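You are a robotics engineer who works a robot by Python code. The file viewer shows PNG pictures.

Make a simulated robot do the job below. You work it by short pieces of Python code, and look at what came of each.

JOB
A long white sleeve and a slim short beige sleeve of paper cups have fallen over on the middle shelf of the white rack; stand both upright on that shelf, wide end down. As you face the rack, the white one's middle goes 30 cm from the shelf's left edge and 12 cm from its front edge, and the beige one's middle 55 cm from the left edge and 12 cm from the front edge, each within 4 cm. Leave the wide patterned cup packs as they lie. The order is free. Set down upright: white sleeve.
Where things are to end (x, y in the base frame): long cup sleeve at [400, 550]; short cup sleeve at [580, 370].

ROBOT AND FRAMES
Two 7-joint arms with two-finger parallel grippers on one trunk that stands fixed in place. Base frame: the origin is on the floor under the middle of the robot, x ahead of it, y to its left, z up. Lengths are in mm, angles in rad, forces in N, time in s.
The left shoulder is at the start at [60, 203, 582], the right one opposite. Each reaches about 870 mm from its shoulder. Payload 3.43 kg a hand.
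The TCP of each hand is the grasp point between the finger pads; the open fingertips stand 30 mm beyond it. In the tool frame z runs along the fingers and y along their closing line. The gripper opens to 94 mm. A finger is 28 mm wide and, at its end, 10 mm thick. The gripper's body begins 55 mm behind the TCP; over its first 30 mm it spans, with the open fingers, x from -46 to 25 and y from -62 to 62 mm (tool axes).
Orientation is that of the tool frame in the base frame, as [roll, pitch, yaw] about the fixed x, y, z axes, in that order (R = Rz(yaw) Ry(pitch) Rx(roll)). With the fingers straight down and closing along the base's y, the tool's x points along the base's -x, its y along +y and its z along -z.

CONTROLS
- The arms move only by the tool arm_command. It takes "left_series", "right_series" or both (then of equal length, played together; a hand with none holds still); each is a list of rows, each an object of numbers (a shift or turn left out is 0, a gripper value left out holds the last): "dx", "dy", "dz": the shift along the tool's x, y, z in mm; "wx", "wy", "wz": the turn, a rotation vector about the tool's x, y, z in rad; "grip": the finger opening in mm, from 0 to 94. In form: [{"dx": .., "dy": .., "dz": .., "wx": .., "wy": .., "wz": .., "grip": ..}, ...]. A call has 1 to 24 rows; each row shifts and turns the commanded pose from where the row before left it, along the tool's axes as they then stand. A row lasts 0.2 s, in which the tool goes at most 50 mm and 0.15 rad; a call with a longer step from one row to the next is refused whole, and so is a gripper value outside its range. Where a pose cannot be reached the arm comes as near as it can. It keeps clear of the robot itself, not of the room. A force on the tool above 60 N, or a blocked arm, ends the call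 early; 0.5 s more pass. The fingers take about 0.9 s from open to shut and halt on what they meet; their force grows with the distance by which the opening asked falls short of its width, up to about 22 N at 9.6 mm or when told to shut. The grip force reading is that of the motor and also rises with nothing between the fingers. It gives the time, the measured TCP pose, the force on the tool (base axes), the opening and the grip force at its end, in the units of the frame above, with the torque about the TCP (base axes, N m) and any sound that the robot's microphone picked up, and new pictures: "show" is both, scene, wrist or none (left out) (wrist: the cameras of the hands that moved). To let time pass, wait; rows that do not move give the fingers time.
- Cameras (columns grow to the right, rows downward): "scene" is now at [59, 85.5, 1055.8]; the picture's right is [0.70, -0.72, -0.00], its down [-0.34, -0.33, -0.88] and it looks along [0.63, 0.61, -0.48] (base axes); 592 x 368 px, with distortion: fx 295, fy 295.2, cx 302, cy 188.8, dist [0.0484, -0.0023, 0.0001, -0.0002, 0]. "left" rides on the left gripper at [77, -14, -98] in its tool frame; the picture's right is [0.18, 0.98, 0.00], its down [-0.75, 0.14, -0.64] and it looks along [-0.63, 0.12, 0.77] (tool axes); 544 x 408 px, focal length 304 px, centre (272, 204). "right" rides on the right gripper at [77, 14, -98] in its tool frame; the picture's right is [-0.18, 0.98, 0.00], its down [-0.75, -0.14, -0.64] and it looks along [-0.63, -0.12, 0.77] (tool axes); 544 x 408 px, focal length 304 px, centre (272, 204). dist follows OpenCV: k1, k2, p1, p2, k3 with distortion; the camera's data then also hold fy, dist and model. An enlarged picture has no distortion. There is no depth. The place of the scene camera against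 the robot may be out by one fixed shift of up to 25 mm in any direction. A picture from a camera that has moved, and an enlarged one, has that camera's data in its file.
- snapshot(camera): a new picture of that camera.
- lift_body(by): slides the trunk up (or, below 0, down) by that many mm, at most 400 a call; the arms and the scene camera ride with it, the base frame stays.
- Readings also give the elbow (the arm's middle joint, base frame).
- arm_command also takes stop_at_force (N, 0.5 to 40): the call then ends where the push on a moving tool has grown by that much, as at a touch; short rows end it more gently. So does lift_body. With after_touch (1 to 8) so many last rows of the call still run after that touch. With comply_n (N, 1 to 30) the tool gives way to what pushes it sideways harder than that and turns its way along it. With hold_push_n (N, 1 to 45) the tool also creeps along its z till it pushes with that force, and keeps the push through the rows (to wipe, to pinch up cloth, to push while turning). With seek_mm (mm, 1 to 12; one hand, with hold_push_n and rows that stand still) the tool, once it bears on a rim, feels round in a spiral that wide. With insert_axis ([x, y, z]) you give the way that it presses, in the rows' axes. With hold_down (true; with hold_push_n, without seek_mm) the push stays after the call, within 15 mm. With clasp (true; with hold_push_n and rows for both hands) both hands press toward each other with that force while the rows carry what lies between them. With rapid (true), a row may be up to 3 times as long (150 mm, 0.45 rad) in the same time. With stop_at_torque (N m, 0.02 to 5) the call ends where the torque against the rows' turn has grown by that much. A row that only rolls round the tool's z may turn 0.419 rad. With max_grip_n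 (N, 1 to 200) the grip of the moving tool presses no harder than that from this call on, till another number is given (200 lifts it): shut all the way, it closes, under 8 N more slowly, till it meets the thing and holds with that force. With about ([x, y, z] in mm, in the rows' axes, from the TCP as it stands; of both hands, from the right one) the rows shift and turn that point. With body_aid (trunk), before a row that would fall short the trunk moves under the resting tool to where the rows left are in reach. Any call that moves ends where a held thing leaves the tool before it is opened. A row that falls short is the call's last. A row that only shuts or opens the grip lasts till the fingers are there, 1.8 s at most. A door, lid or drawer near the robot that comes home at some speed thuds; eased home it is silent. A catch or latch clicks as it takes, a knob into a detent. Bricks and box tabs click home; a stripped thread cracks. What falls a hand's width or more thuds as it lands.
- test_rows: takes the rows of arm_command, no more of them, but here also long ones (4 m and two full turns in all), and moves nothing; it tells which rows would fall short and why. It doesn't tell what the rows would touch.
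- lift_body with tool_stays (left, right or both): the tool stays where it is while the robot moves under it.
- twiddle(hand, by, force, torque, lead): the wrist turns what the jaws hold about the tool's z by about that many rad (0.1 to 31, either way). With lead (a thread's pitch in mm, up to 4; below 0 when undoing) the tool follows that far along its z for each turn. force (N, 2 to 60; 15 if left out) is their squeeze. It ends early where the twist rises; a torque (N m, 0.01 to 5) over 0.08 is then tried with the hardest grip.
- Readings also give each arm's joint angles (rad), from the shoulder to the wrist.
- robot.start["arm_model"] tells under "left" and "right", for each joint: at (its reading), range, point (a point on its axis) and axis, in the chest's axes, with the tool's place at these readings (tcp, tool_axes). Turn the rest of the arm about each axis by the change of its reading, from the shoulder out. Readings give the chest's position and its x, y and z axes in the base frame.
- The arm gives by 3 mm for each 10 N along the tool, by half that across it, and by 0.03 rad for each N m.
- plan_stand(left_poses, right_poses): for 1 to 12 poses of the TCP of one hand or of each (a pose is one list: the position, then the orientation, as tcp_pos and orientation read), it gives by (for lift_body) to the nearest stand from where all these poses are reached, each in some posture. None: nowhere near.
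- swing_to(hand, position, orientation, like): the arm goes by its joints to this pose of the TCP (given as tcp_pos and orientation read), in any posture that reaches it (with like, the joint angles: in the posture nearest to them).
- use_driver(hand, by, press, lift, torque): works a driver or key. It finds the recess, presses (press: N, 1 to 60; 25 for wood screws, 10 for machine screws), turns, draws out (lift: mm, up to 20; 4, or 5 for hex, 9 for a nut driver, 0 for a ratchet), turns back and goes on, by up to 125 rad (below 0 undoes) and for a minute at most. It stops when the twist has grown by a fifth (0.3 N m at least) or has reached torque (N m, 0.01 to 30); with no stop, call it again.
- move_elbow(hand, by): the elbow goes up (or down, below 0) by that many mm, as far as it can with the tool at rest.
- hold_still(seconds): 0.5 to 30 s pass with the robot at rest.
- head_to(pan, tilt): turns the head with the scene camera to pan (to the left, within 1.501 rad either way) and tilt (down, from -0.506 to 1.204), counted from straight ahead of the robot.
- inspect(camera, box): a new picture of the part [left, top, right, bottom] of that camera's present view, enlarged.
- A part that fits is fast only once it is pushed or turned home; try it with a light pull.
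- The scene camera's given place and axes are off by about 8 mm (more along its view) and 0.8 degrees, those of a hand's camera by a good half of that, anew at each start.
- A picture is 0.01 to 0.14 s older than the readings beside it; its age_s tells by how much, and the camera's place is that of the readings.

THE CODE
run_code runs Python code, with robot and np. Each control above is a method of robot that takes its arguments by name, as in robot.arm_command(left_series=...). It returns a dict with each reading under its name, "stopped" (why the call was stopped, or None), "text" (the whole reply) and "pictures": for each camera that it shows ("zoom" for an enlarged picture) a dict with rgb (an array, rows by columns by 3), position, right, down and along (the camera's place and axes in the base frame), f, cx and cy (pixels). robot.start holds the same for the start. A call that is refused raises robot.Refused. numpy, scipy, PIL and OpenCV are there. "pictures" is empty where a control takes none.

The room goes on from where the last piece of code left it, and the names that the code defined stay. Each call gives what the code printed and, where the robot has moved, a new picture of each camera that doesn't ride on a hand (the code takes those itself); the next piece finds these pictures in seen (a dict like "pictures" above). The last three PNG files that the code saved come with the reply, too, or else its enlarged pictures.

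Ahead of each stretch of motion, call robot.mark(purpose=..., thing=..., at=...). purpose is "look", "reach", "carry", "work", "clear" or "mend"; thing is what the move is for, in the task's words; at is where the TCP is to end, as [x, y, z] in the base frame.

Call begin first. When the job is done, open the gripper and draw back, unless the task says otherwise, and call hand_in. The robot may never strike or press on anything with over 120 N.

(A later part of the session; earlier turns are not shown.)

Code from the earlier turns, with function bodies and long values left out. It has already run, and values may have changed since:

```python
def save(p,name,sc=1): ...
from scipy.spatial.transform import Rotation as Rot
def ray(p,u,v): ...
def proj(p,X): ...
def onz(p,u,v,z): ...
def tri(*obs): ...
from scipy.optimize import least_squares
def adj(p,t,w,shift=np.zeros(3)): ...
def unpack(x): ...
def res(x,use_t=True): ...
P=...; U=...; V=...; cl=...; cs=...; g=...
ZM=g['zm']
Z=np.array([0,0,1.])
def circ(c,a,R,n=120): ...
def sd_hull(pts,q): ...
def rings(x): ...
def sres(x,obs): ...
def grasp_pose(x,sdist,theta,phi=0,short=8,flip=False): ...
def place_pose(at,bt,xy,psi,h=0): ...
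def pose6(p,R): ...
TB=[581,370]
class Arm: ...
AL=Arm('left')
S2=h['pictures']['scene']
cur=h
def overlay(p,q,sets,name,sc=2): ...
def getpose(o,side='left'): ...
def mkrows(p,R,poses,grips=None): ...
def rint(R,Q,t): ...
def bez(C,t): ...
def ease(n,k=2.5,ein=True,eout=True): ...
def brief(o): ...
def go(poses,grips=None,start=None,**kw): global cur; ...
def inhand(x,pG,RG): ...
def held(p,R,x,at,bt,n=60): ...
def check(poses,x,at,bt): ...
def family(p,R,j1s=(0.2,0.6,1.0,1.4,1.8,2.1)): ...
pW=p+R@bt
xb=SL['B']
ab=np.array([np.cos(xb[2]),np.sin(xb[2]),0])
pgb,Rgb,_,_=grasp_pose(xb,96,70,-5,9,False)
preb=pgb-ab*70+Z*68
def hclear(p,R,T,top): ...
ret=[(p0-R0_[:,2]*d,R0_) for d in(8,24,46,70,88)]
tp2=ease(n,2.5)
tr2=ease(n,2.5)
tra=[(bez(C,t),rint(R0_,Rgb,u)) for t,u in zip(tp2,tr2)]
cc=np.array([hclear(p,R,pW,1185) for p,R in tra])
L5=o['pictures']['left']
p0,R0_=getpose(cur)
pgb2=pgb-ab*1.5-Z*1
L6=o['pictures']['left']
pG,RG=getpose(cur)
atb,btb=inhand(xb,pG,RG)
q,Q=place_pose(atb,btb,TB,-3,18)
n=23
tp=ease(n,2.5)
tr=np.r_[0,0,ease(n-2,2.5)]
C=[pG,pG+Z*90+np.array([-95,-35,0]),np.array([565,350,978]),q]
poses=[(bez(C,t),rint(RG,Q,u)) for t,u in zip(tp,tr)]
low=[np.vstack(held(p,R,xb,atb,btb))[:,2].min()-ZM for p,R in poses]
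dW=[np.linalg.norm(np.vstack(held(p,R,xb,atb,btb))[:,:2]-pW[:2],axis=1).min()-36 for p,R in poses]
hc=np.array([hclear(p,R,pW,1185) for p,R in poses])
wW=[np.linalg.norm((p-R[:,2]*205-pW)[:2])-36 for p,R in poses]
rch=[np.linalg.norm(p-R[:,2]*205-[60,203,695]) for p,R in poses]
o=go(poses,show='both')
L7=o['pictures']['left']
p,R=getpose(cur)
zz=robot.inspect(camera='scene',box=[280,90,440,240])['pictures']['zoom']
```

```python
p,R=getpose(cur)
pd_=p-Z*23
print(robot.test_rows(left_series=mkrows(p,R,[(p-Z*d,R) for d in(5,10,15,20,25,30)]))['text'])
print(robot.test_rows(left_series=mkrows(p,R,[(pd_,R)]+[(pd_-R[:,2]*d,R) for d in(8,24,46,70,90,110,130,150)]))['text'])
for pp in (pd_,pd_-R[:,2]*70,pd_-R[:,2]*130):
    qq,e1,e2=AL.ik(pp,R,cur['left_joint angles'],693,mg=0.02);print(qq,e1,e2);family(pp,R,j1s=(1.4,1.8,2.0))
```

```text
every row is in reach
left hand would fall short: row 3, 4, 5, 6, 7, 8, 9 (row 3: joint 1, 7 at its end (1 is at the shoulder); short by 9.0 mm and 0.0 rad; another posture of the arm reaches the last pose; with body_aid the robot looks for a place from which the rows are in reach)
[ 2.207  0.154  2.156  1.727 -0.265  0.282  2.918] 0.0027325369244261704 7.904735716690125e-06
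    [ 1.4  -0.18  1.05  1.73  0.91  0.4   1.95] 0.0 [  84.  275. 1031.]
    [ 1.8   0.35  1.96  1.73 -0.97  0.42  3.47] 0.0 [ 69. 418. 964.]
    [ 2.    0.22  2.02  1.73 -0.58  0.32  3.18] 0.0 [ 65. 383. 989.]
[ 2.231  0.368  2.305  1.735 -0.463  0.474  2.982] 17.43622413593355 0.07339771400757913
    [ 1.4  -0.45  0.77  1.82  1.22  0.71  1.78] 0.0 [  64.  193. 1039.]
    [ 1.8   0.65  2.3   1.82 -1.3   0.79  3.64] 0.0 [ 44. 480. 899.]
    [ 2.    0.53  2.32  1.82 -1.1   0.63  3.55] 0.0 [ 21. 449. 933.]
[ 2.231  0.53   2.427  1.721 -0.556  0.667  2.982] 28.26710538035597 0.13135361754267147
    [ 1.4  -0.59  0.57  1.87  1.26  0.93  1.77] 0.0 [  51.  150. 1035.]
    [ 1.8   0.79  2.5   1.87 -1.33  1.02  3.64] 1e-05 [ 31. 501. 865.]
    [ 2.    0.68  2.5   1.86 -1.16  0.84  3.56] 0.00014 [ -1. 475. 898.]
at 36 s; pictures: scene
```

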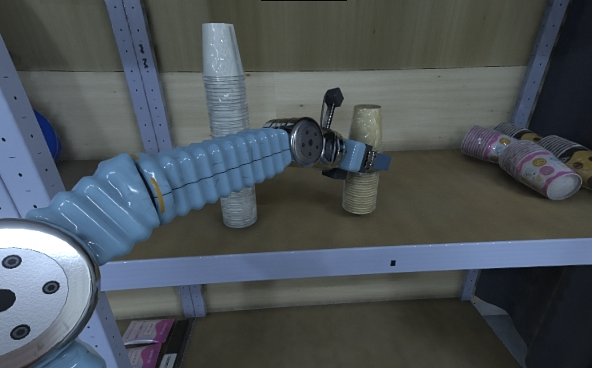

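```python
ds=np.cumsum([4,5,4,2]+[1.5]*10)
robot.mark(purpose='carry',thing='short beige sleeve',at=[float(v) for v in pd_])
o=go([(p-Z*d,R) for d in ds],stop_at_force=3.5,show='both')
zz=robot.inspect(camera='scene',box=[310,160,410,235])['pictures']['zoom'];save(zz,'a.png',2)
p,R=getpose(cur);pB=p+R@btb;print(pB)
hb_=R[:,2].copy();hb_[2]=0;hb_/=np.linalg.norm(hb_)
for back,up,pit,yw in((90,60,0,0),(90,90,0,0),(90,130,0,0),(90,40,0.25,0),(90,80,0.25,0),(100,60,0.4,0),(90,40,0,-0.15),(100,80,0.2,-0.1),(120,120,0.3,-0.1)):
    ps=[(p-hb_*back*t+Z*up*t,Rot.from_rotvec(Z*yw*t).as_matrix()@R@Rot.from_rotvec([0,-pit*t,0]).as_matrix()) for t in ease(8)]
    print(back,up,pit,yw,ps[-1][1][:,2].round(2),[round(hclear(a_,b_,pB,1035)[0]) for a_,b_ in ps],robot.test_rows(left_series=mkrows(p,R,ps))['text'][:130])
```

```text
{'stopped': "stopped in row 8 (left hand): the force on the tool changed by as much as was asked; the commanded pose now lies on the row's line, as far along as the tool got", 'clock': 38.4, 'left_tcp_pos': [576.2, 371.1, 941.7], 'left_orientation': [3.131, -1.214, -0.042], 'left_force': [-0.2, -0.1, -0.6], 'left_torque': [-0.03, 0.02, 0.04], 'left_grip_width': 73.0, 'left_finger_force': 22.2, 'left_joint angles': [2.218, 0.154, 2.178, 1.709, -0.283, 0.304, 2.937], 'left_elbow': [66.2, 361.2, 999.9], 'chest position': [1.7, 0.1, 693.3]} []
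[("left joints allow a turn about the tool's z of", [6.283, 0.0]), ('stopped in row 8 (left hand)', "the force on the tool changed by as much as was asked; the commanded pose now lies on the row's line, as far along as the tool got")]
err [ 0.9 -1.1 12. ] [ 0.     0.003 -0.001]
[581.319 370.412 827.79 ]
90 60 0 0 [ 0.94 -0.05 -0.35] [10, 10, 10, 13, 20, 30, 38, 41] left hand would fall short: row 3, 4, 5, 6, 8 (row 3: joint 1, 7 at its end (1 is at the shoulder); short by 18.0 mm and 0.0 rad; 
90 90 0 0 [ 0.94 -0.05 -0.35] [10, 10, 10, 13, 20, 30, 38, 41] left hand would fall short: row 3, 4, 5, 6, 8 (row 3: joint 1, 7 at its end (1 is at the shoulder); short by 21.0 mm and 0.0 rad; 
90 130 0 0 [ 0.94 -0.05 -0.35] [10, 10, 10, 13, 20, 35, 46, 51] left hand would fall short: row 3, 4, 5, 6 (row 3: joint 1, 7 at its end (1 is at the shoulder); short by 26.0 mm and 0.0 rad; ano
90 40 0.25 0 [ 0.82 -0.04 -0.57] [10, 10, 10, 13, 20, 30, 38, 41] left hand would fall short: row 3, 4, 5, 6, 8 (row 3: joint 1, 7 at its end (1 is at the shoulder); short by 17.0 mm and 0.035 rad
90 80 0.25 0 [ 0.82 -0.04 -0.57] [10, 10, 10, 13, 20, 30, 38, 41] left hand would fall short: row 3, 4, 5, 6 (row 3: joint 1, 7 at its end (1 is at the shoulder); short by 20.0 mm and 0.035 rad; a
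100 60 0.4 0 [ 0.73 -0.04 -0.69] [10, 10, 10, 15, 24, 37, 46, 51] left hand would fall short: row 3, 4, 5, 6 (row 3: joint 1, 7 at its end (1 is at the shoulder); short by 20.0 mm and 0.07 rad; an
90 40 0 -0.15 [ 0.92 -0.19 -0.35] [10, 10, 9, 10, 15, 23, 30, 33] every row is in reach
100 80 0.2 -0.1 [ 0.84 -0.13 -0.53] [10, 10, 10, 13, 21, 32, 40, 44] every row is in reach
120 120 0.3 -0.1 [ 0.78 -0.12 -0.61] [10, 11, 11, 18, 30, 45, 59, 65] every row is in reach
at 38 s; pictures: scene, a.png
```

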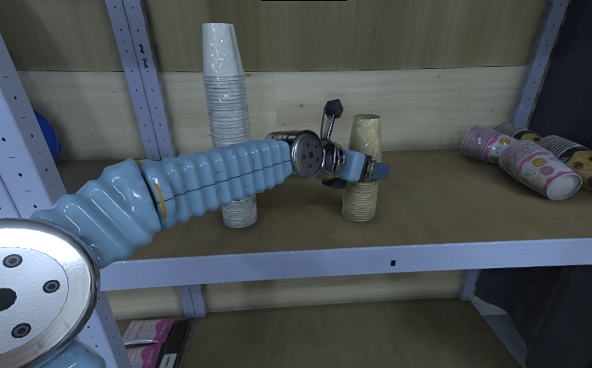

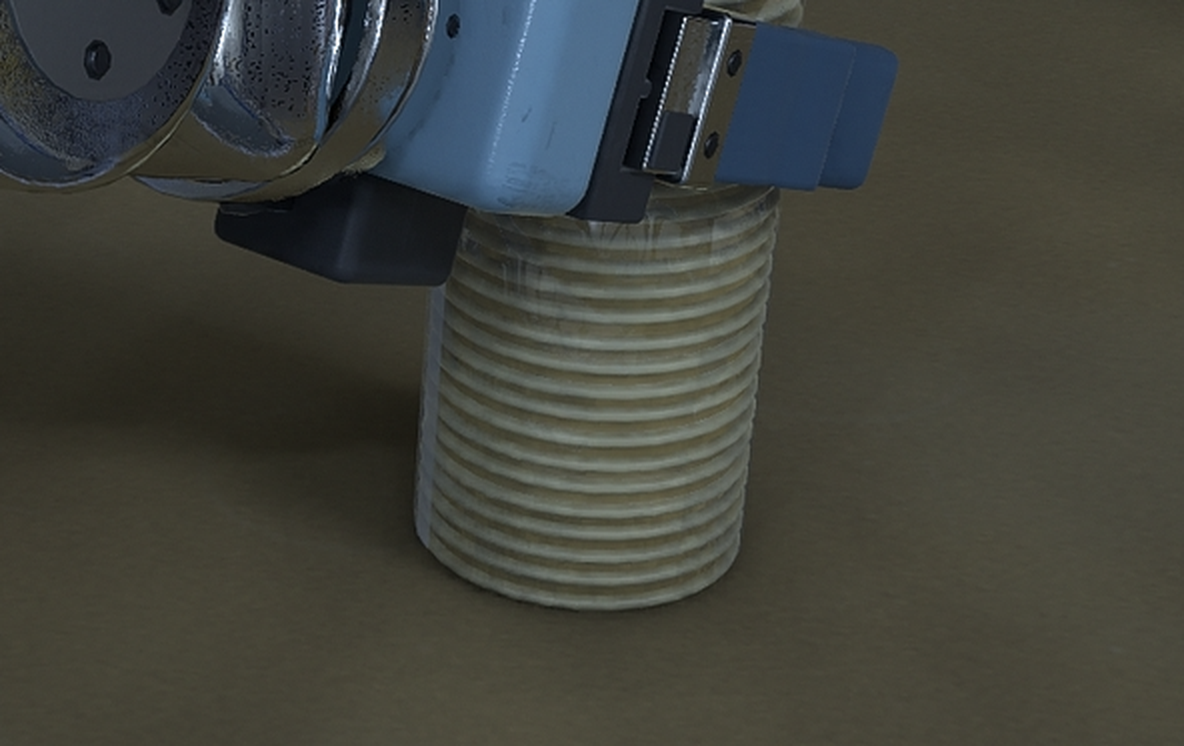

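```python
o=robot.hold_still(seconds=1.0);print({k:v for k,v in o.items() if 'force' in k or 'left_tcp' in k})
zz=robot.inspect(camera='scene',box=[330,195,390,235])['pictures']['zoom']
zw=robot.inspect(camera='scene',box=[210,200,270,240])['pictures']['zoom']
overlay(zz,cs(zz),[circ(np.array([pB[0],pB[1],826]),Z,35.3,40)],'a.png');overlay(zw,cs(zw),[circ(np.array([pW[0],pW[1],826]),Z,35,40)],'b.png')
```

```text
{'left_tcp_pos': [576.2, 371.2, 941.7], 'left_force': [-0.4, -0.4, -0.8], 'left_mean force': [-0.2, 0.11, -0.63], 'left_finger_force': 22.8, 'right_force': [0.0, 0.5, 0.0], 'right_mean force': [0.07, -0.11, 0.11], 'right_finger_force': 0.0}
at 39 s; pictures: scene, a.png, b.png
```

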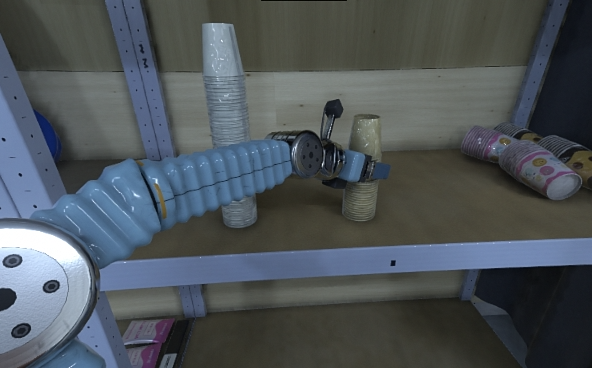

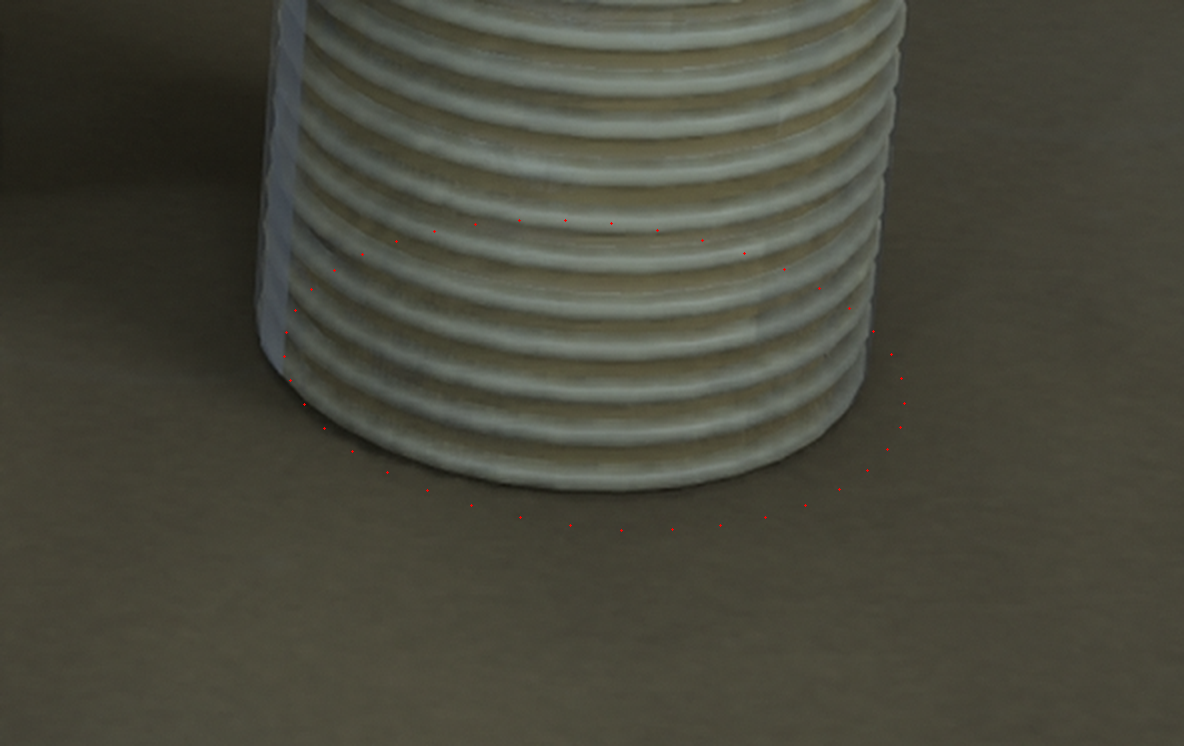

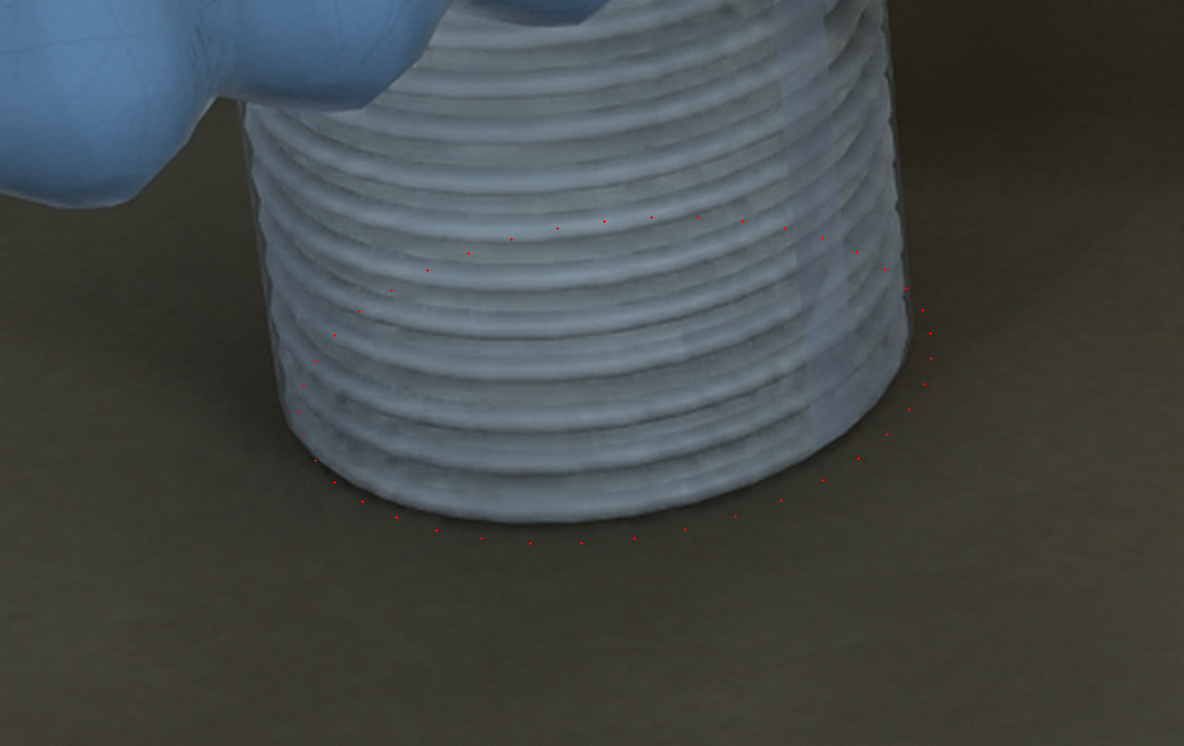

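```python
p,R=getpose(cur)
robot.mark(purpose='clear',thing='short beige sleeve',at=[440,385,1040])
o=go([(p-Z*1,R)]*3,grips=[None,79,94],show='wrist')
p,R=getpose(cur)
def retreat(back,up,pit,yw,n=10):
    ps=[]
    for t in ease(n,3):
        Y=Rot.from_rotvec(Z*yw*(1-(1-t)**1.6)).as_matrix()
        pos=pB+Y@(p-pB-hb_*back*t)+Z*up*t
        ps.append((pos,Y@R@Rot.from_rotvec([0,-pit*t,0]).as_matrix()))
    return ps
for args in((140,100,0.3,-0.12),(140,100,0.45,-0.14),(130,80,0.3,-0.16)):
    ps=retreat(*args);qq=np.array(cur['left_joint angles']);print(args,robot.test_rows(left_series=mkrows(p,R,ps))['text'][:130])
    for a_,b_ in ps:
        qq,e1,e2=AL.ik(a_,b_,qq,693,mg=0.03);pts=AL.fk(qq,693)[2]
        print('  ',a_.round(),round(hclear(a_,b_,pB,1035)[0]),round(hclear(a_,b_,pW,1185)[0]),round(np.linalg.norm((pts[5]-pW)[:2])-36),qq.round(2),round(e1,1),pts[3].round())
```

```text
{'stopped': None, 'clock': 40.4, 'left_tcp_pos': [576.1, 370.4, 941.1], 'left_orientation': [3.13, -1.214, -0.039], 'left_force': [-0.1, 1.2, -0.6], 'left_torque': [-0.02, 0.0, 0.0], 'left_grip_width': 94.1, 'left_finger_force': 0.1, 'left_joint angles': [2.222, 0.155, 2.182, 1.712, -0.286, 0.304, 2.943], 'left_elbow': [62.2, 362.4, 999.0], 'chest position': [1.7, 0.1, 693.3]} []
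[('left_mean force', [-0.39, -0.05, 0.22]), ('right_mean force', [-0.23, 0.36, 0.62]), ("left joints allow a turn about the tool's z of", [6.283, 0.0])]
err [-0.1 -0.7  0.4] [-0.     0.     0.002]
(140, 100, 0.3, -0.12) every row is in reach
   [571. 371. 945.] 10 81 132 [ 2.22  0.16  2.19  1.71 -0.3   0.33  2.95] 0.0 [  62.  364. 1000.]
   [560. 372. 953.] 10 75 129 [ 2.22  0.2   2.22  1.69 -0.35  0.41  2.97] 0.7 [ 55. 371. 996.]
   [543. 374. 965.] 11 66 125 [ 2.22  0.24  2.27  1.65 -0.38  0.53  2.97] 2.0 [ 46. 380. 990.]
   [525. 377. 978.] 16 58 122 [ 2.22  0.28  2.31  1.6  -0.4   0.65  2.97] 2.5 [ 38. 387. 985.]
   [507. 380. 991.] 27 52 122 [ 2.22  0.31  2.36  1.55 -0.43  0.77  2.97] 2.5 [ 32. 392. 981.]
   [ 489.  384. 1004.] 40 50 124 [ 2.22  0.33  2.4   1.5  -0.44  0.89  2.97] 2.0 [ 28. 396. 979.]
   [ 471.  388. 1017.] 56 48 129 [ 2.22  0.34  2.44  1.44 -0.46  1.01  2.97] 1.3 [ 25. 397. 977.]
   [ 454.  392. 1030.] 71 44 134 [ 2.22  0.35  2.47  1.39 -0.47  1.12  2.97] 0.6 [ 23. 398. 977.]
   [ 443.  394. 1038.] 81 44 138 [ 2.22  0.35  2.49  1.35 -0.48  1.18  2.97] 0.2 [ 23. 397. 977.]
   [ 438.  395. 1041.] 86 44 140 [ 2.22  0.35  2.5   1.33 -0.48  1.21  2.97] 0.1 [ 23. 397. 977.]
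(140, 100, 0.45, -0.14) every row is in reach
   [571. 371. 945.] 10 81 132 [ 2.22  0.16  2.19  1.7  -0.3   0.34  2.95] 0.0 [  63.  363. 1000.]
   [560. 372. 953.] 10 74 129 [ 2.22  0.19  2.22  1.67 -0.34  0.43  2.97] 0.0 [ 56. 370. 996.]
   [543. 374. 965.] 11 65 125 [ 2.22  0.23  2.27  1.62 -0.37  0.57  2.97] 0.2 [ 49. 377. 992.]
   [525. 377. 978.] 16 56 123 [ 2.22  0.26  2.31  1.56 -0.39  0.72  2.97] 0.0 [ 44. 382. 989.]
   [507. 381. 991.] 27 50 121 [ 2.21  0.27  2.34  1.49 -0.39  0.87  2.95] 0.0 [ 41. 384. 988.]
   [ 489.  386. 1004.] 41 46 120 [ 2.21  0.27  2.36  1.41 -0.39  1.01  2.93] 0.0 [ 41. 383. 988.]
   [ 471.  390. 1017.] 56 45 120 [ 2.21  0.26  2.37  1.33 -0.38  1.15  2.9 ] 0.0 [ 43. 380. 990.]
   [ 454.  394. 1030.] 72 41 122 [ 2.21  0.24  2.38  1.24 -0.37  1.28  2.88] 0.0 [ 47. 376. 992.]
   [ 444.  397. 1038.] 82 40 123 [ 2.21  0.22  2.37  1.18 -0.36  1.36  2.87] 0.0 [ 50. 372. 995.]
   [ 439.  398. 1041.] 87 40 125 [ 2.2   0.22  2.37  1.15 -0.36  1.4   2.86] 0.0 [ 52. 370. 996.]
(130, 80, 0.3, -0.16) every row is in reach
   [572. 371. 944.] 10 81 132 [ 2.22  0.16  2.19  1.71 -0.29  0.33  2.94] 0.0 [  63.  363. 1000.]
   [561. 372. 950.] 10 75 129 [ 2.22  0.2   2.22  1.69 -0.33  0.4   2.95] 0.0 [ 56. 371. 996.]
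   [546. 374. 960.] 10 65 124 [ 2.22  0.24  2.26  1.66 -0.36  0.51  2.95] 0.0 [ 46. 380. 990.]
   [529. 377. 971.] 14 55 121 [ 2.22  0.28  2.3   1.62 -0.38  0.63  2.94] 0.0 [ 38. 388. 985.]
   [512. 381. 981.] 23 48 118 [ 2.22  0.31  2.33  1.58 -0.39  0.74  2.93] 0.0 [ 32. 393. 981.]
   [495. 386. 992.] 35 42 118 [ 2.22  0.33  2.36  1.53 -0.4   0.86  2.92] 0.0 [ 28. 397. 978.]
   [ 479.  391. 1002.] 49 41 118 [ 2.22  0.34  2.39  1.47 -0.4   0.97  2.9 ] 0.0 [ 25. 398. 976.]
   [ 463.  395. 1012.] 63 38 121 [ 2.22  0.35  2.41  1.42 -0.41  1.07  2.9 ] 0.0 [ 24. 399. 976.]
   [ 454.  398. 1018.] 72 36 123 [ 2.22  0.35  2.43  1.39 -0.42  1.13  2.9 ] 0.0 [ 23. 399. 976.]
   [ 449.  399. 1021.] 77 36 125 [ 2.22  0.35  2.44  1.37 -0.42  1.16  2.9 ] 0.0 [ 23. 399. 976.]
at 40 s; pictures: scene
```

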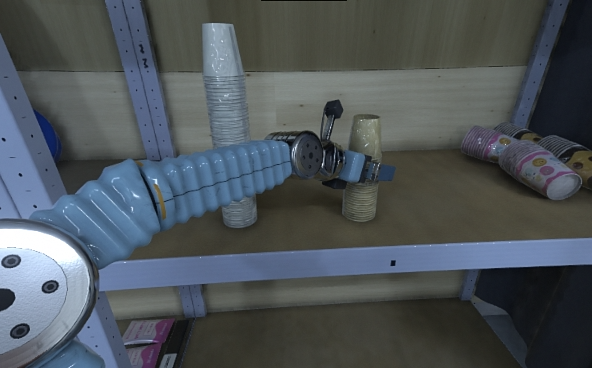

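```python
ps=[]
for t in ease(12,3):
    Y=Rot.from_rotvec(Z*-0.19*(1-(1-t)**1.6)).as_matrix();k=max(0,(t-0.35)/0.65)**1.7
    pos=pB+Y@(p-pB-hb_*170*t)+Z*105*t+np.array([0,-95,0])*k
    ps.append((pos,Y@R@Rot.from_rotvec([0,-0.5*t,0]).as_matrix()@Rot.from_rotvec([0,0,0.4*k]).as_matrix()))
qq=np.array(cur['left_joint angles']);ok=True
for a_,b_ in ps:
    qq,e1,e2=AL.ik(a_,b_,qq,693,mg=0.03);pts=AL.fk(qq,693)[2]
    c1,c2=hclear(a_,b_,pB,1035)[0],hclear(a_,b_,pW,1185)[0]
    print('  ',a_.round(),round(c1),round(c2),round(np.linalg.norm((pts[5]-pW)[:2])-36),qq.round(2),round(e1,1),pts[3].round())
    ok&=(c1>8)and(c2>45)and(e1<1)
assert ok
robot.mark(purpose='clear',thing='short beige sleeve',at=[float(v) for v in ps[-1][0]])
o=go(ps,show='both')
S9=o['pictures']['scene'];save(S9,'a.png',2);save(o['pictures']['left'],'b.png',2)
```

```text
[571. 371. 944.] 10 81 132 [ 2.22  0.16  2.19  1.7  -0.29  0.33  2.94] 0.0 [  63.  363. 1000.]
   [561. 372. 951.] 10 74 129 [ 2.22  0.2   2.22  1.68 -0.34  0.42  2.96] 0.0 [ 56. 370. 996.]
   [544. 374. 961.] 11 64 125 [ 2.22  0.23  2.26  1.64 -0.37  0.55  2.96] 0.0 [ 48. 378. 991.]
   [527. 377. 972.] 15 55 121 [ 2.22  0.26  2.3   1.59 -0.38  0.68  2.95] 0.0 [ 41. 384. 987.]
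   [510. 381. 983.] 24 48 119 [ 2.22  0.28  2.33  1.54 -0.38  0.81  2.93] 0.0 [ 37. 388. 985.]
   [493. 378. 994.] 31 48 123 [ 2.22  0.3   2.37  1.49 -0.4   0.94  2.9 ] 0.0 [ 35. 389. 984.]
   [ 475.  372. 1005.] 38 54 132 [ 2.22  0.3   2.42  1.44 -0.42  1.05  2.87] 0.0 [ 34. 389. 984.]
   [ 459.  363. 1015.] 46 63 144 [ 2.21  0.3   2.47  1.4  -0.44  1.17  2.83] 0.0 [ 34. 387. 985.]
   [ 442.  350. 1026.] 55 74 160 [ 2.2   0.29  2.52  1.36 -0.46  1.28  2.79] 0.0 [ 35. 385. 987.]
   [ 426.  334. 1037.] 64 88 177 [ 2.1   0.3   2.54  1.32 -0.53  1.4   2.77] 0.0 [ 41. 387. 985.]
   [ 416.  323. 1043.] 73 100 191 [ 2.02  0.3   2.54  1.3  -0.58  1.47  2.76] 0.0 [ 47. 389. 985.]
   [ 411.  317. 1046.] 78 105 197 [ 1.98  0.3   2.54  1.29 -0.6   1.51  2.76] 0.0 [ 50. 389. 985.]
{'stopped': None, 'clock': 43.3, 'left_tcp_pos': [411.2, 319.2, 1042.9], 'left_orientation': [-2.821, -0.654, -0.747], 'left_force': [0.0, 0.2, 0.2], 'left_torque': [-0.02, 0.02, -0.02], 'left_grip_width': 94.1, 'left_finger_force': 0.0, 'left_joint angles': [1.815, 0.353, 2.484, 1.297, -0.698, 1.555, 2.82], 'left_elbow': [57.3, 404.4, 972.3], 'chest position': [1.5, 0.1, 693.4]} []
[("left joints allow a turn about the tool's z of", [6.109, -0.175])]
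err [ 0.001  1.859 -3.2  ] [-0.003 -0.003 -0.   ]
at 43 s; pictures: scene, a.png, b.png
```

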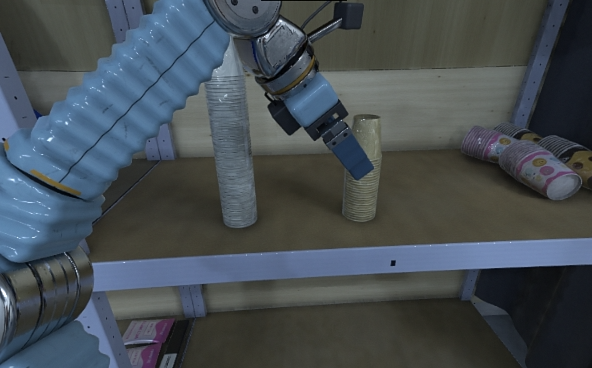

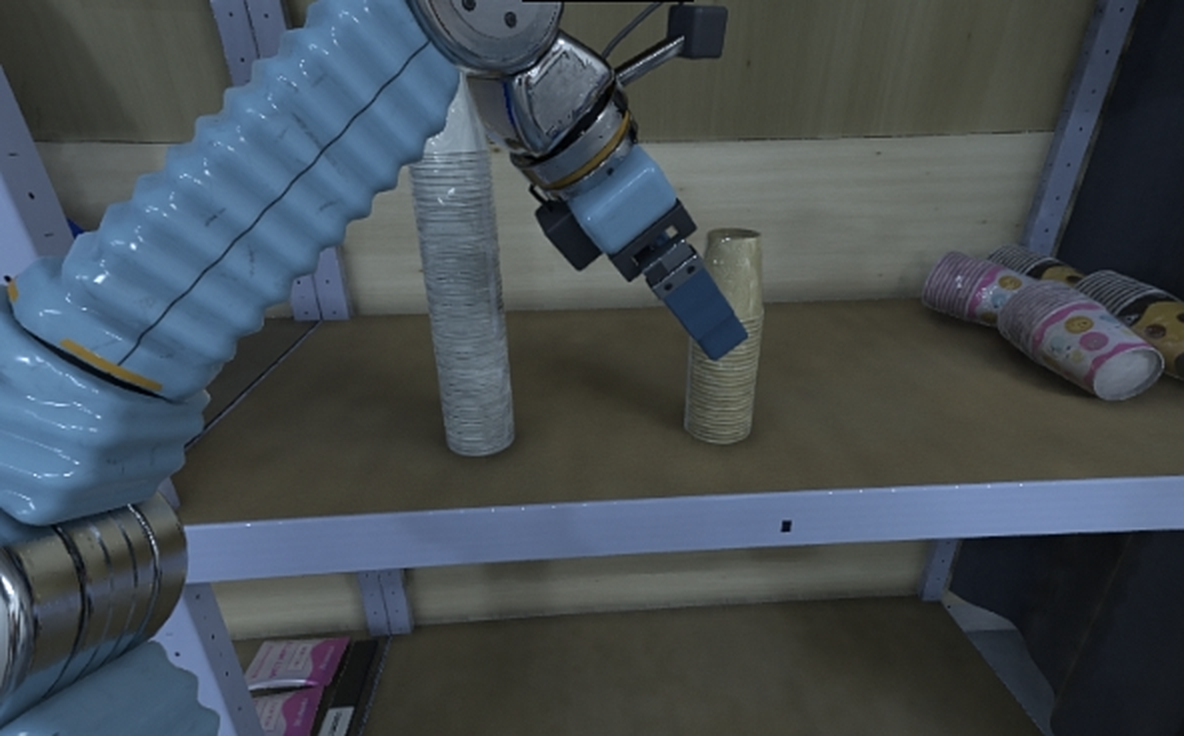

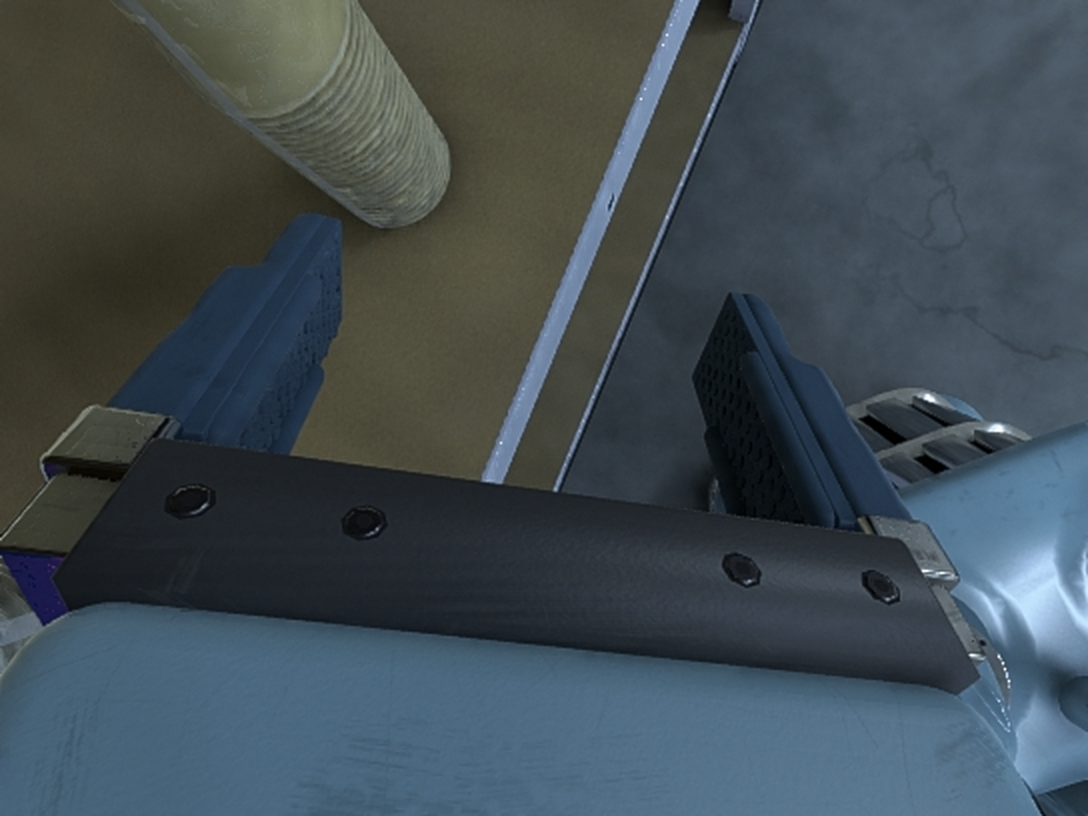

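```python
c9=cs(S9)
for nm,pts,x0 in(('white',[(447,443),(460,453),(480,456),(502,451),(514,437)],pW[:2]),('beige',[(685,428),(698,439),(720,444),(741,441),(751,432)],pB[:2])):
    X=np.array([onz(c9,u/2,v/2,ZM)[:2] for u,v in pts])
    c=least_squares(lambda c:np.linalg.norm(X-c,axis=1)-35,x0).x;d=np.r_[c,0]-P(0,0,0)
    print(nm,c.round(),'from left',round(d@U+g['pw']),'from front',round(d@V))
print('packs diff',np.abs(S9['rgb'][115:205,455:592].astype(float)-S2['rgb'][115:205,455:592]).mean())
```

```text
white [403. 552.] from left 295 from front 122
beige [582. 374.] from left 547 from front 123
packs diff 1.5200054068667208
at 43 s; pictures: none, as the robot has not moved
```

Request:
hand_in()

```text
Handed in.
```

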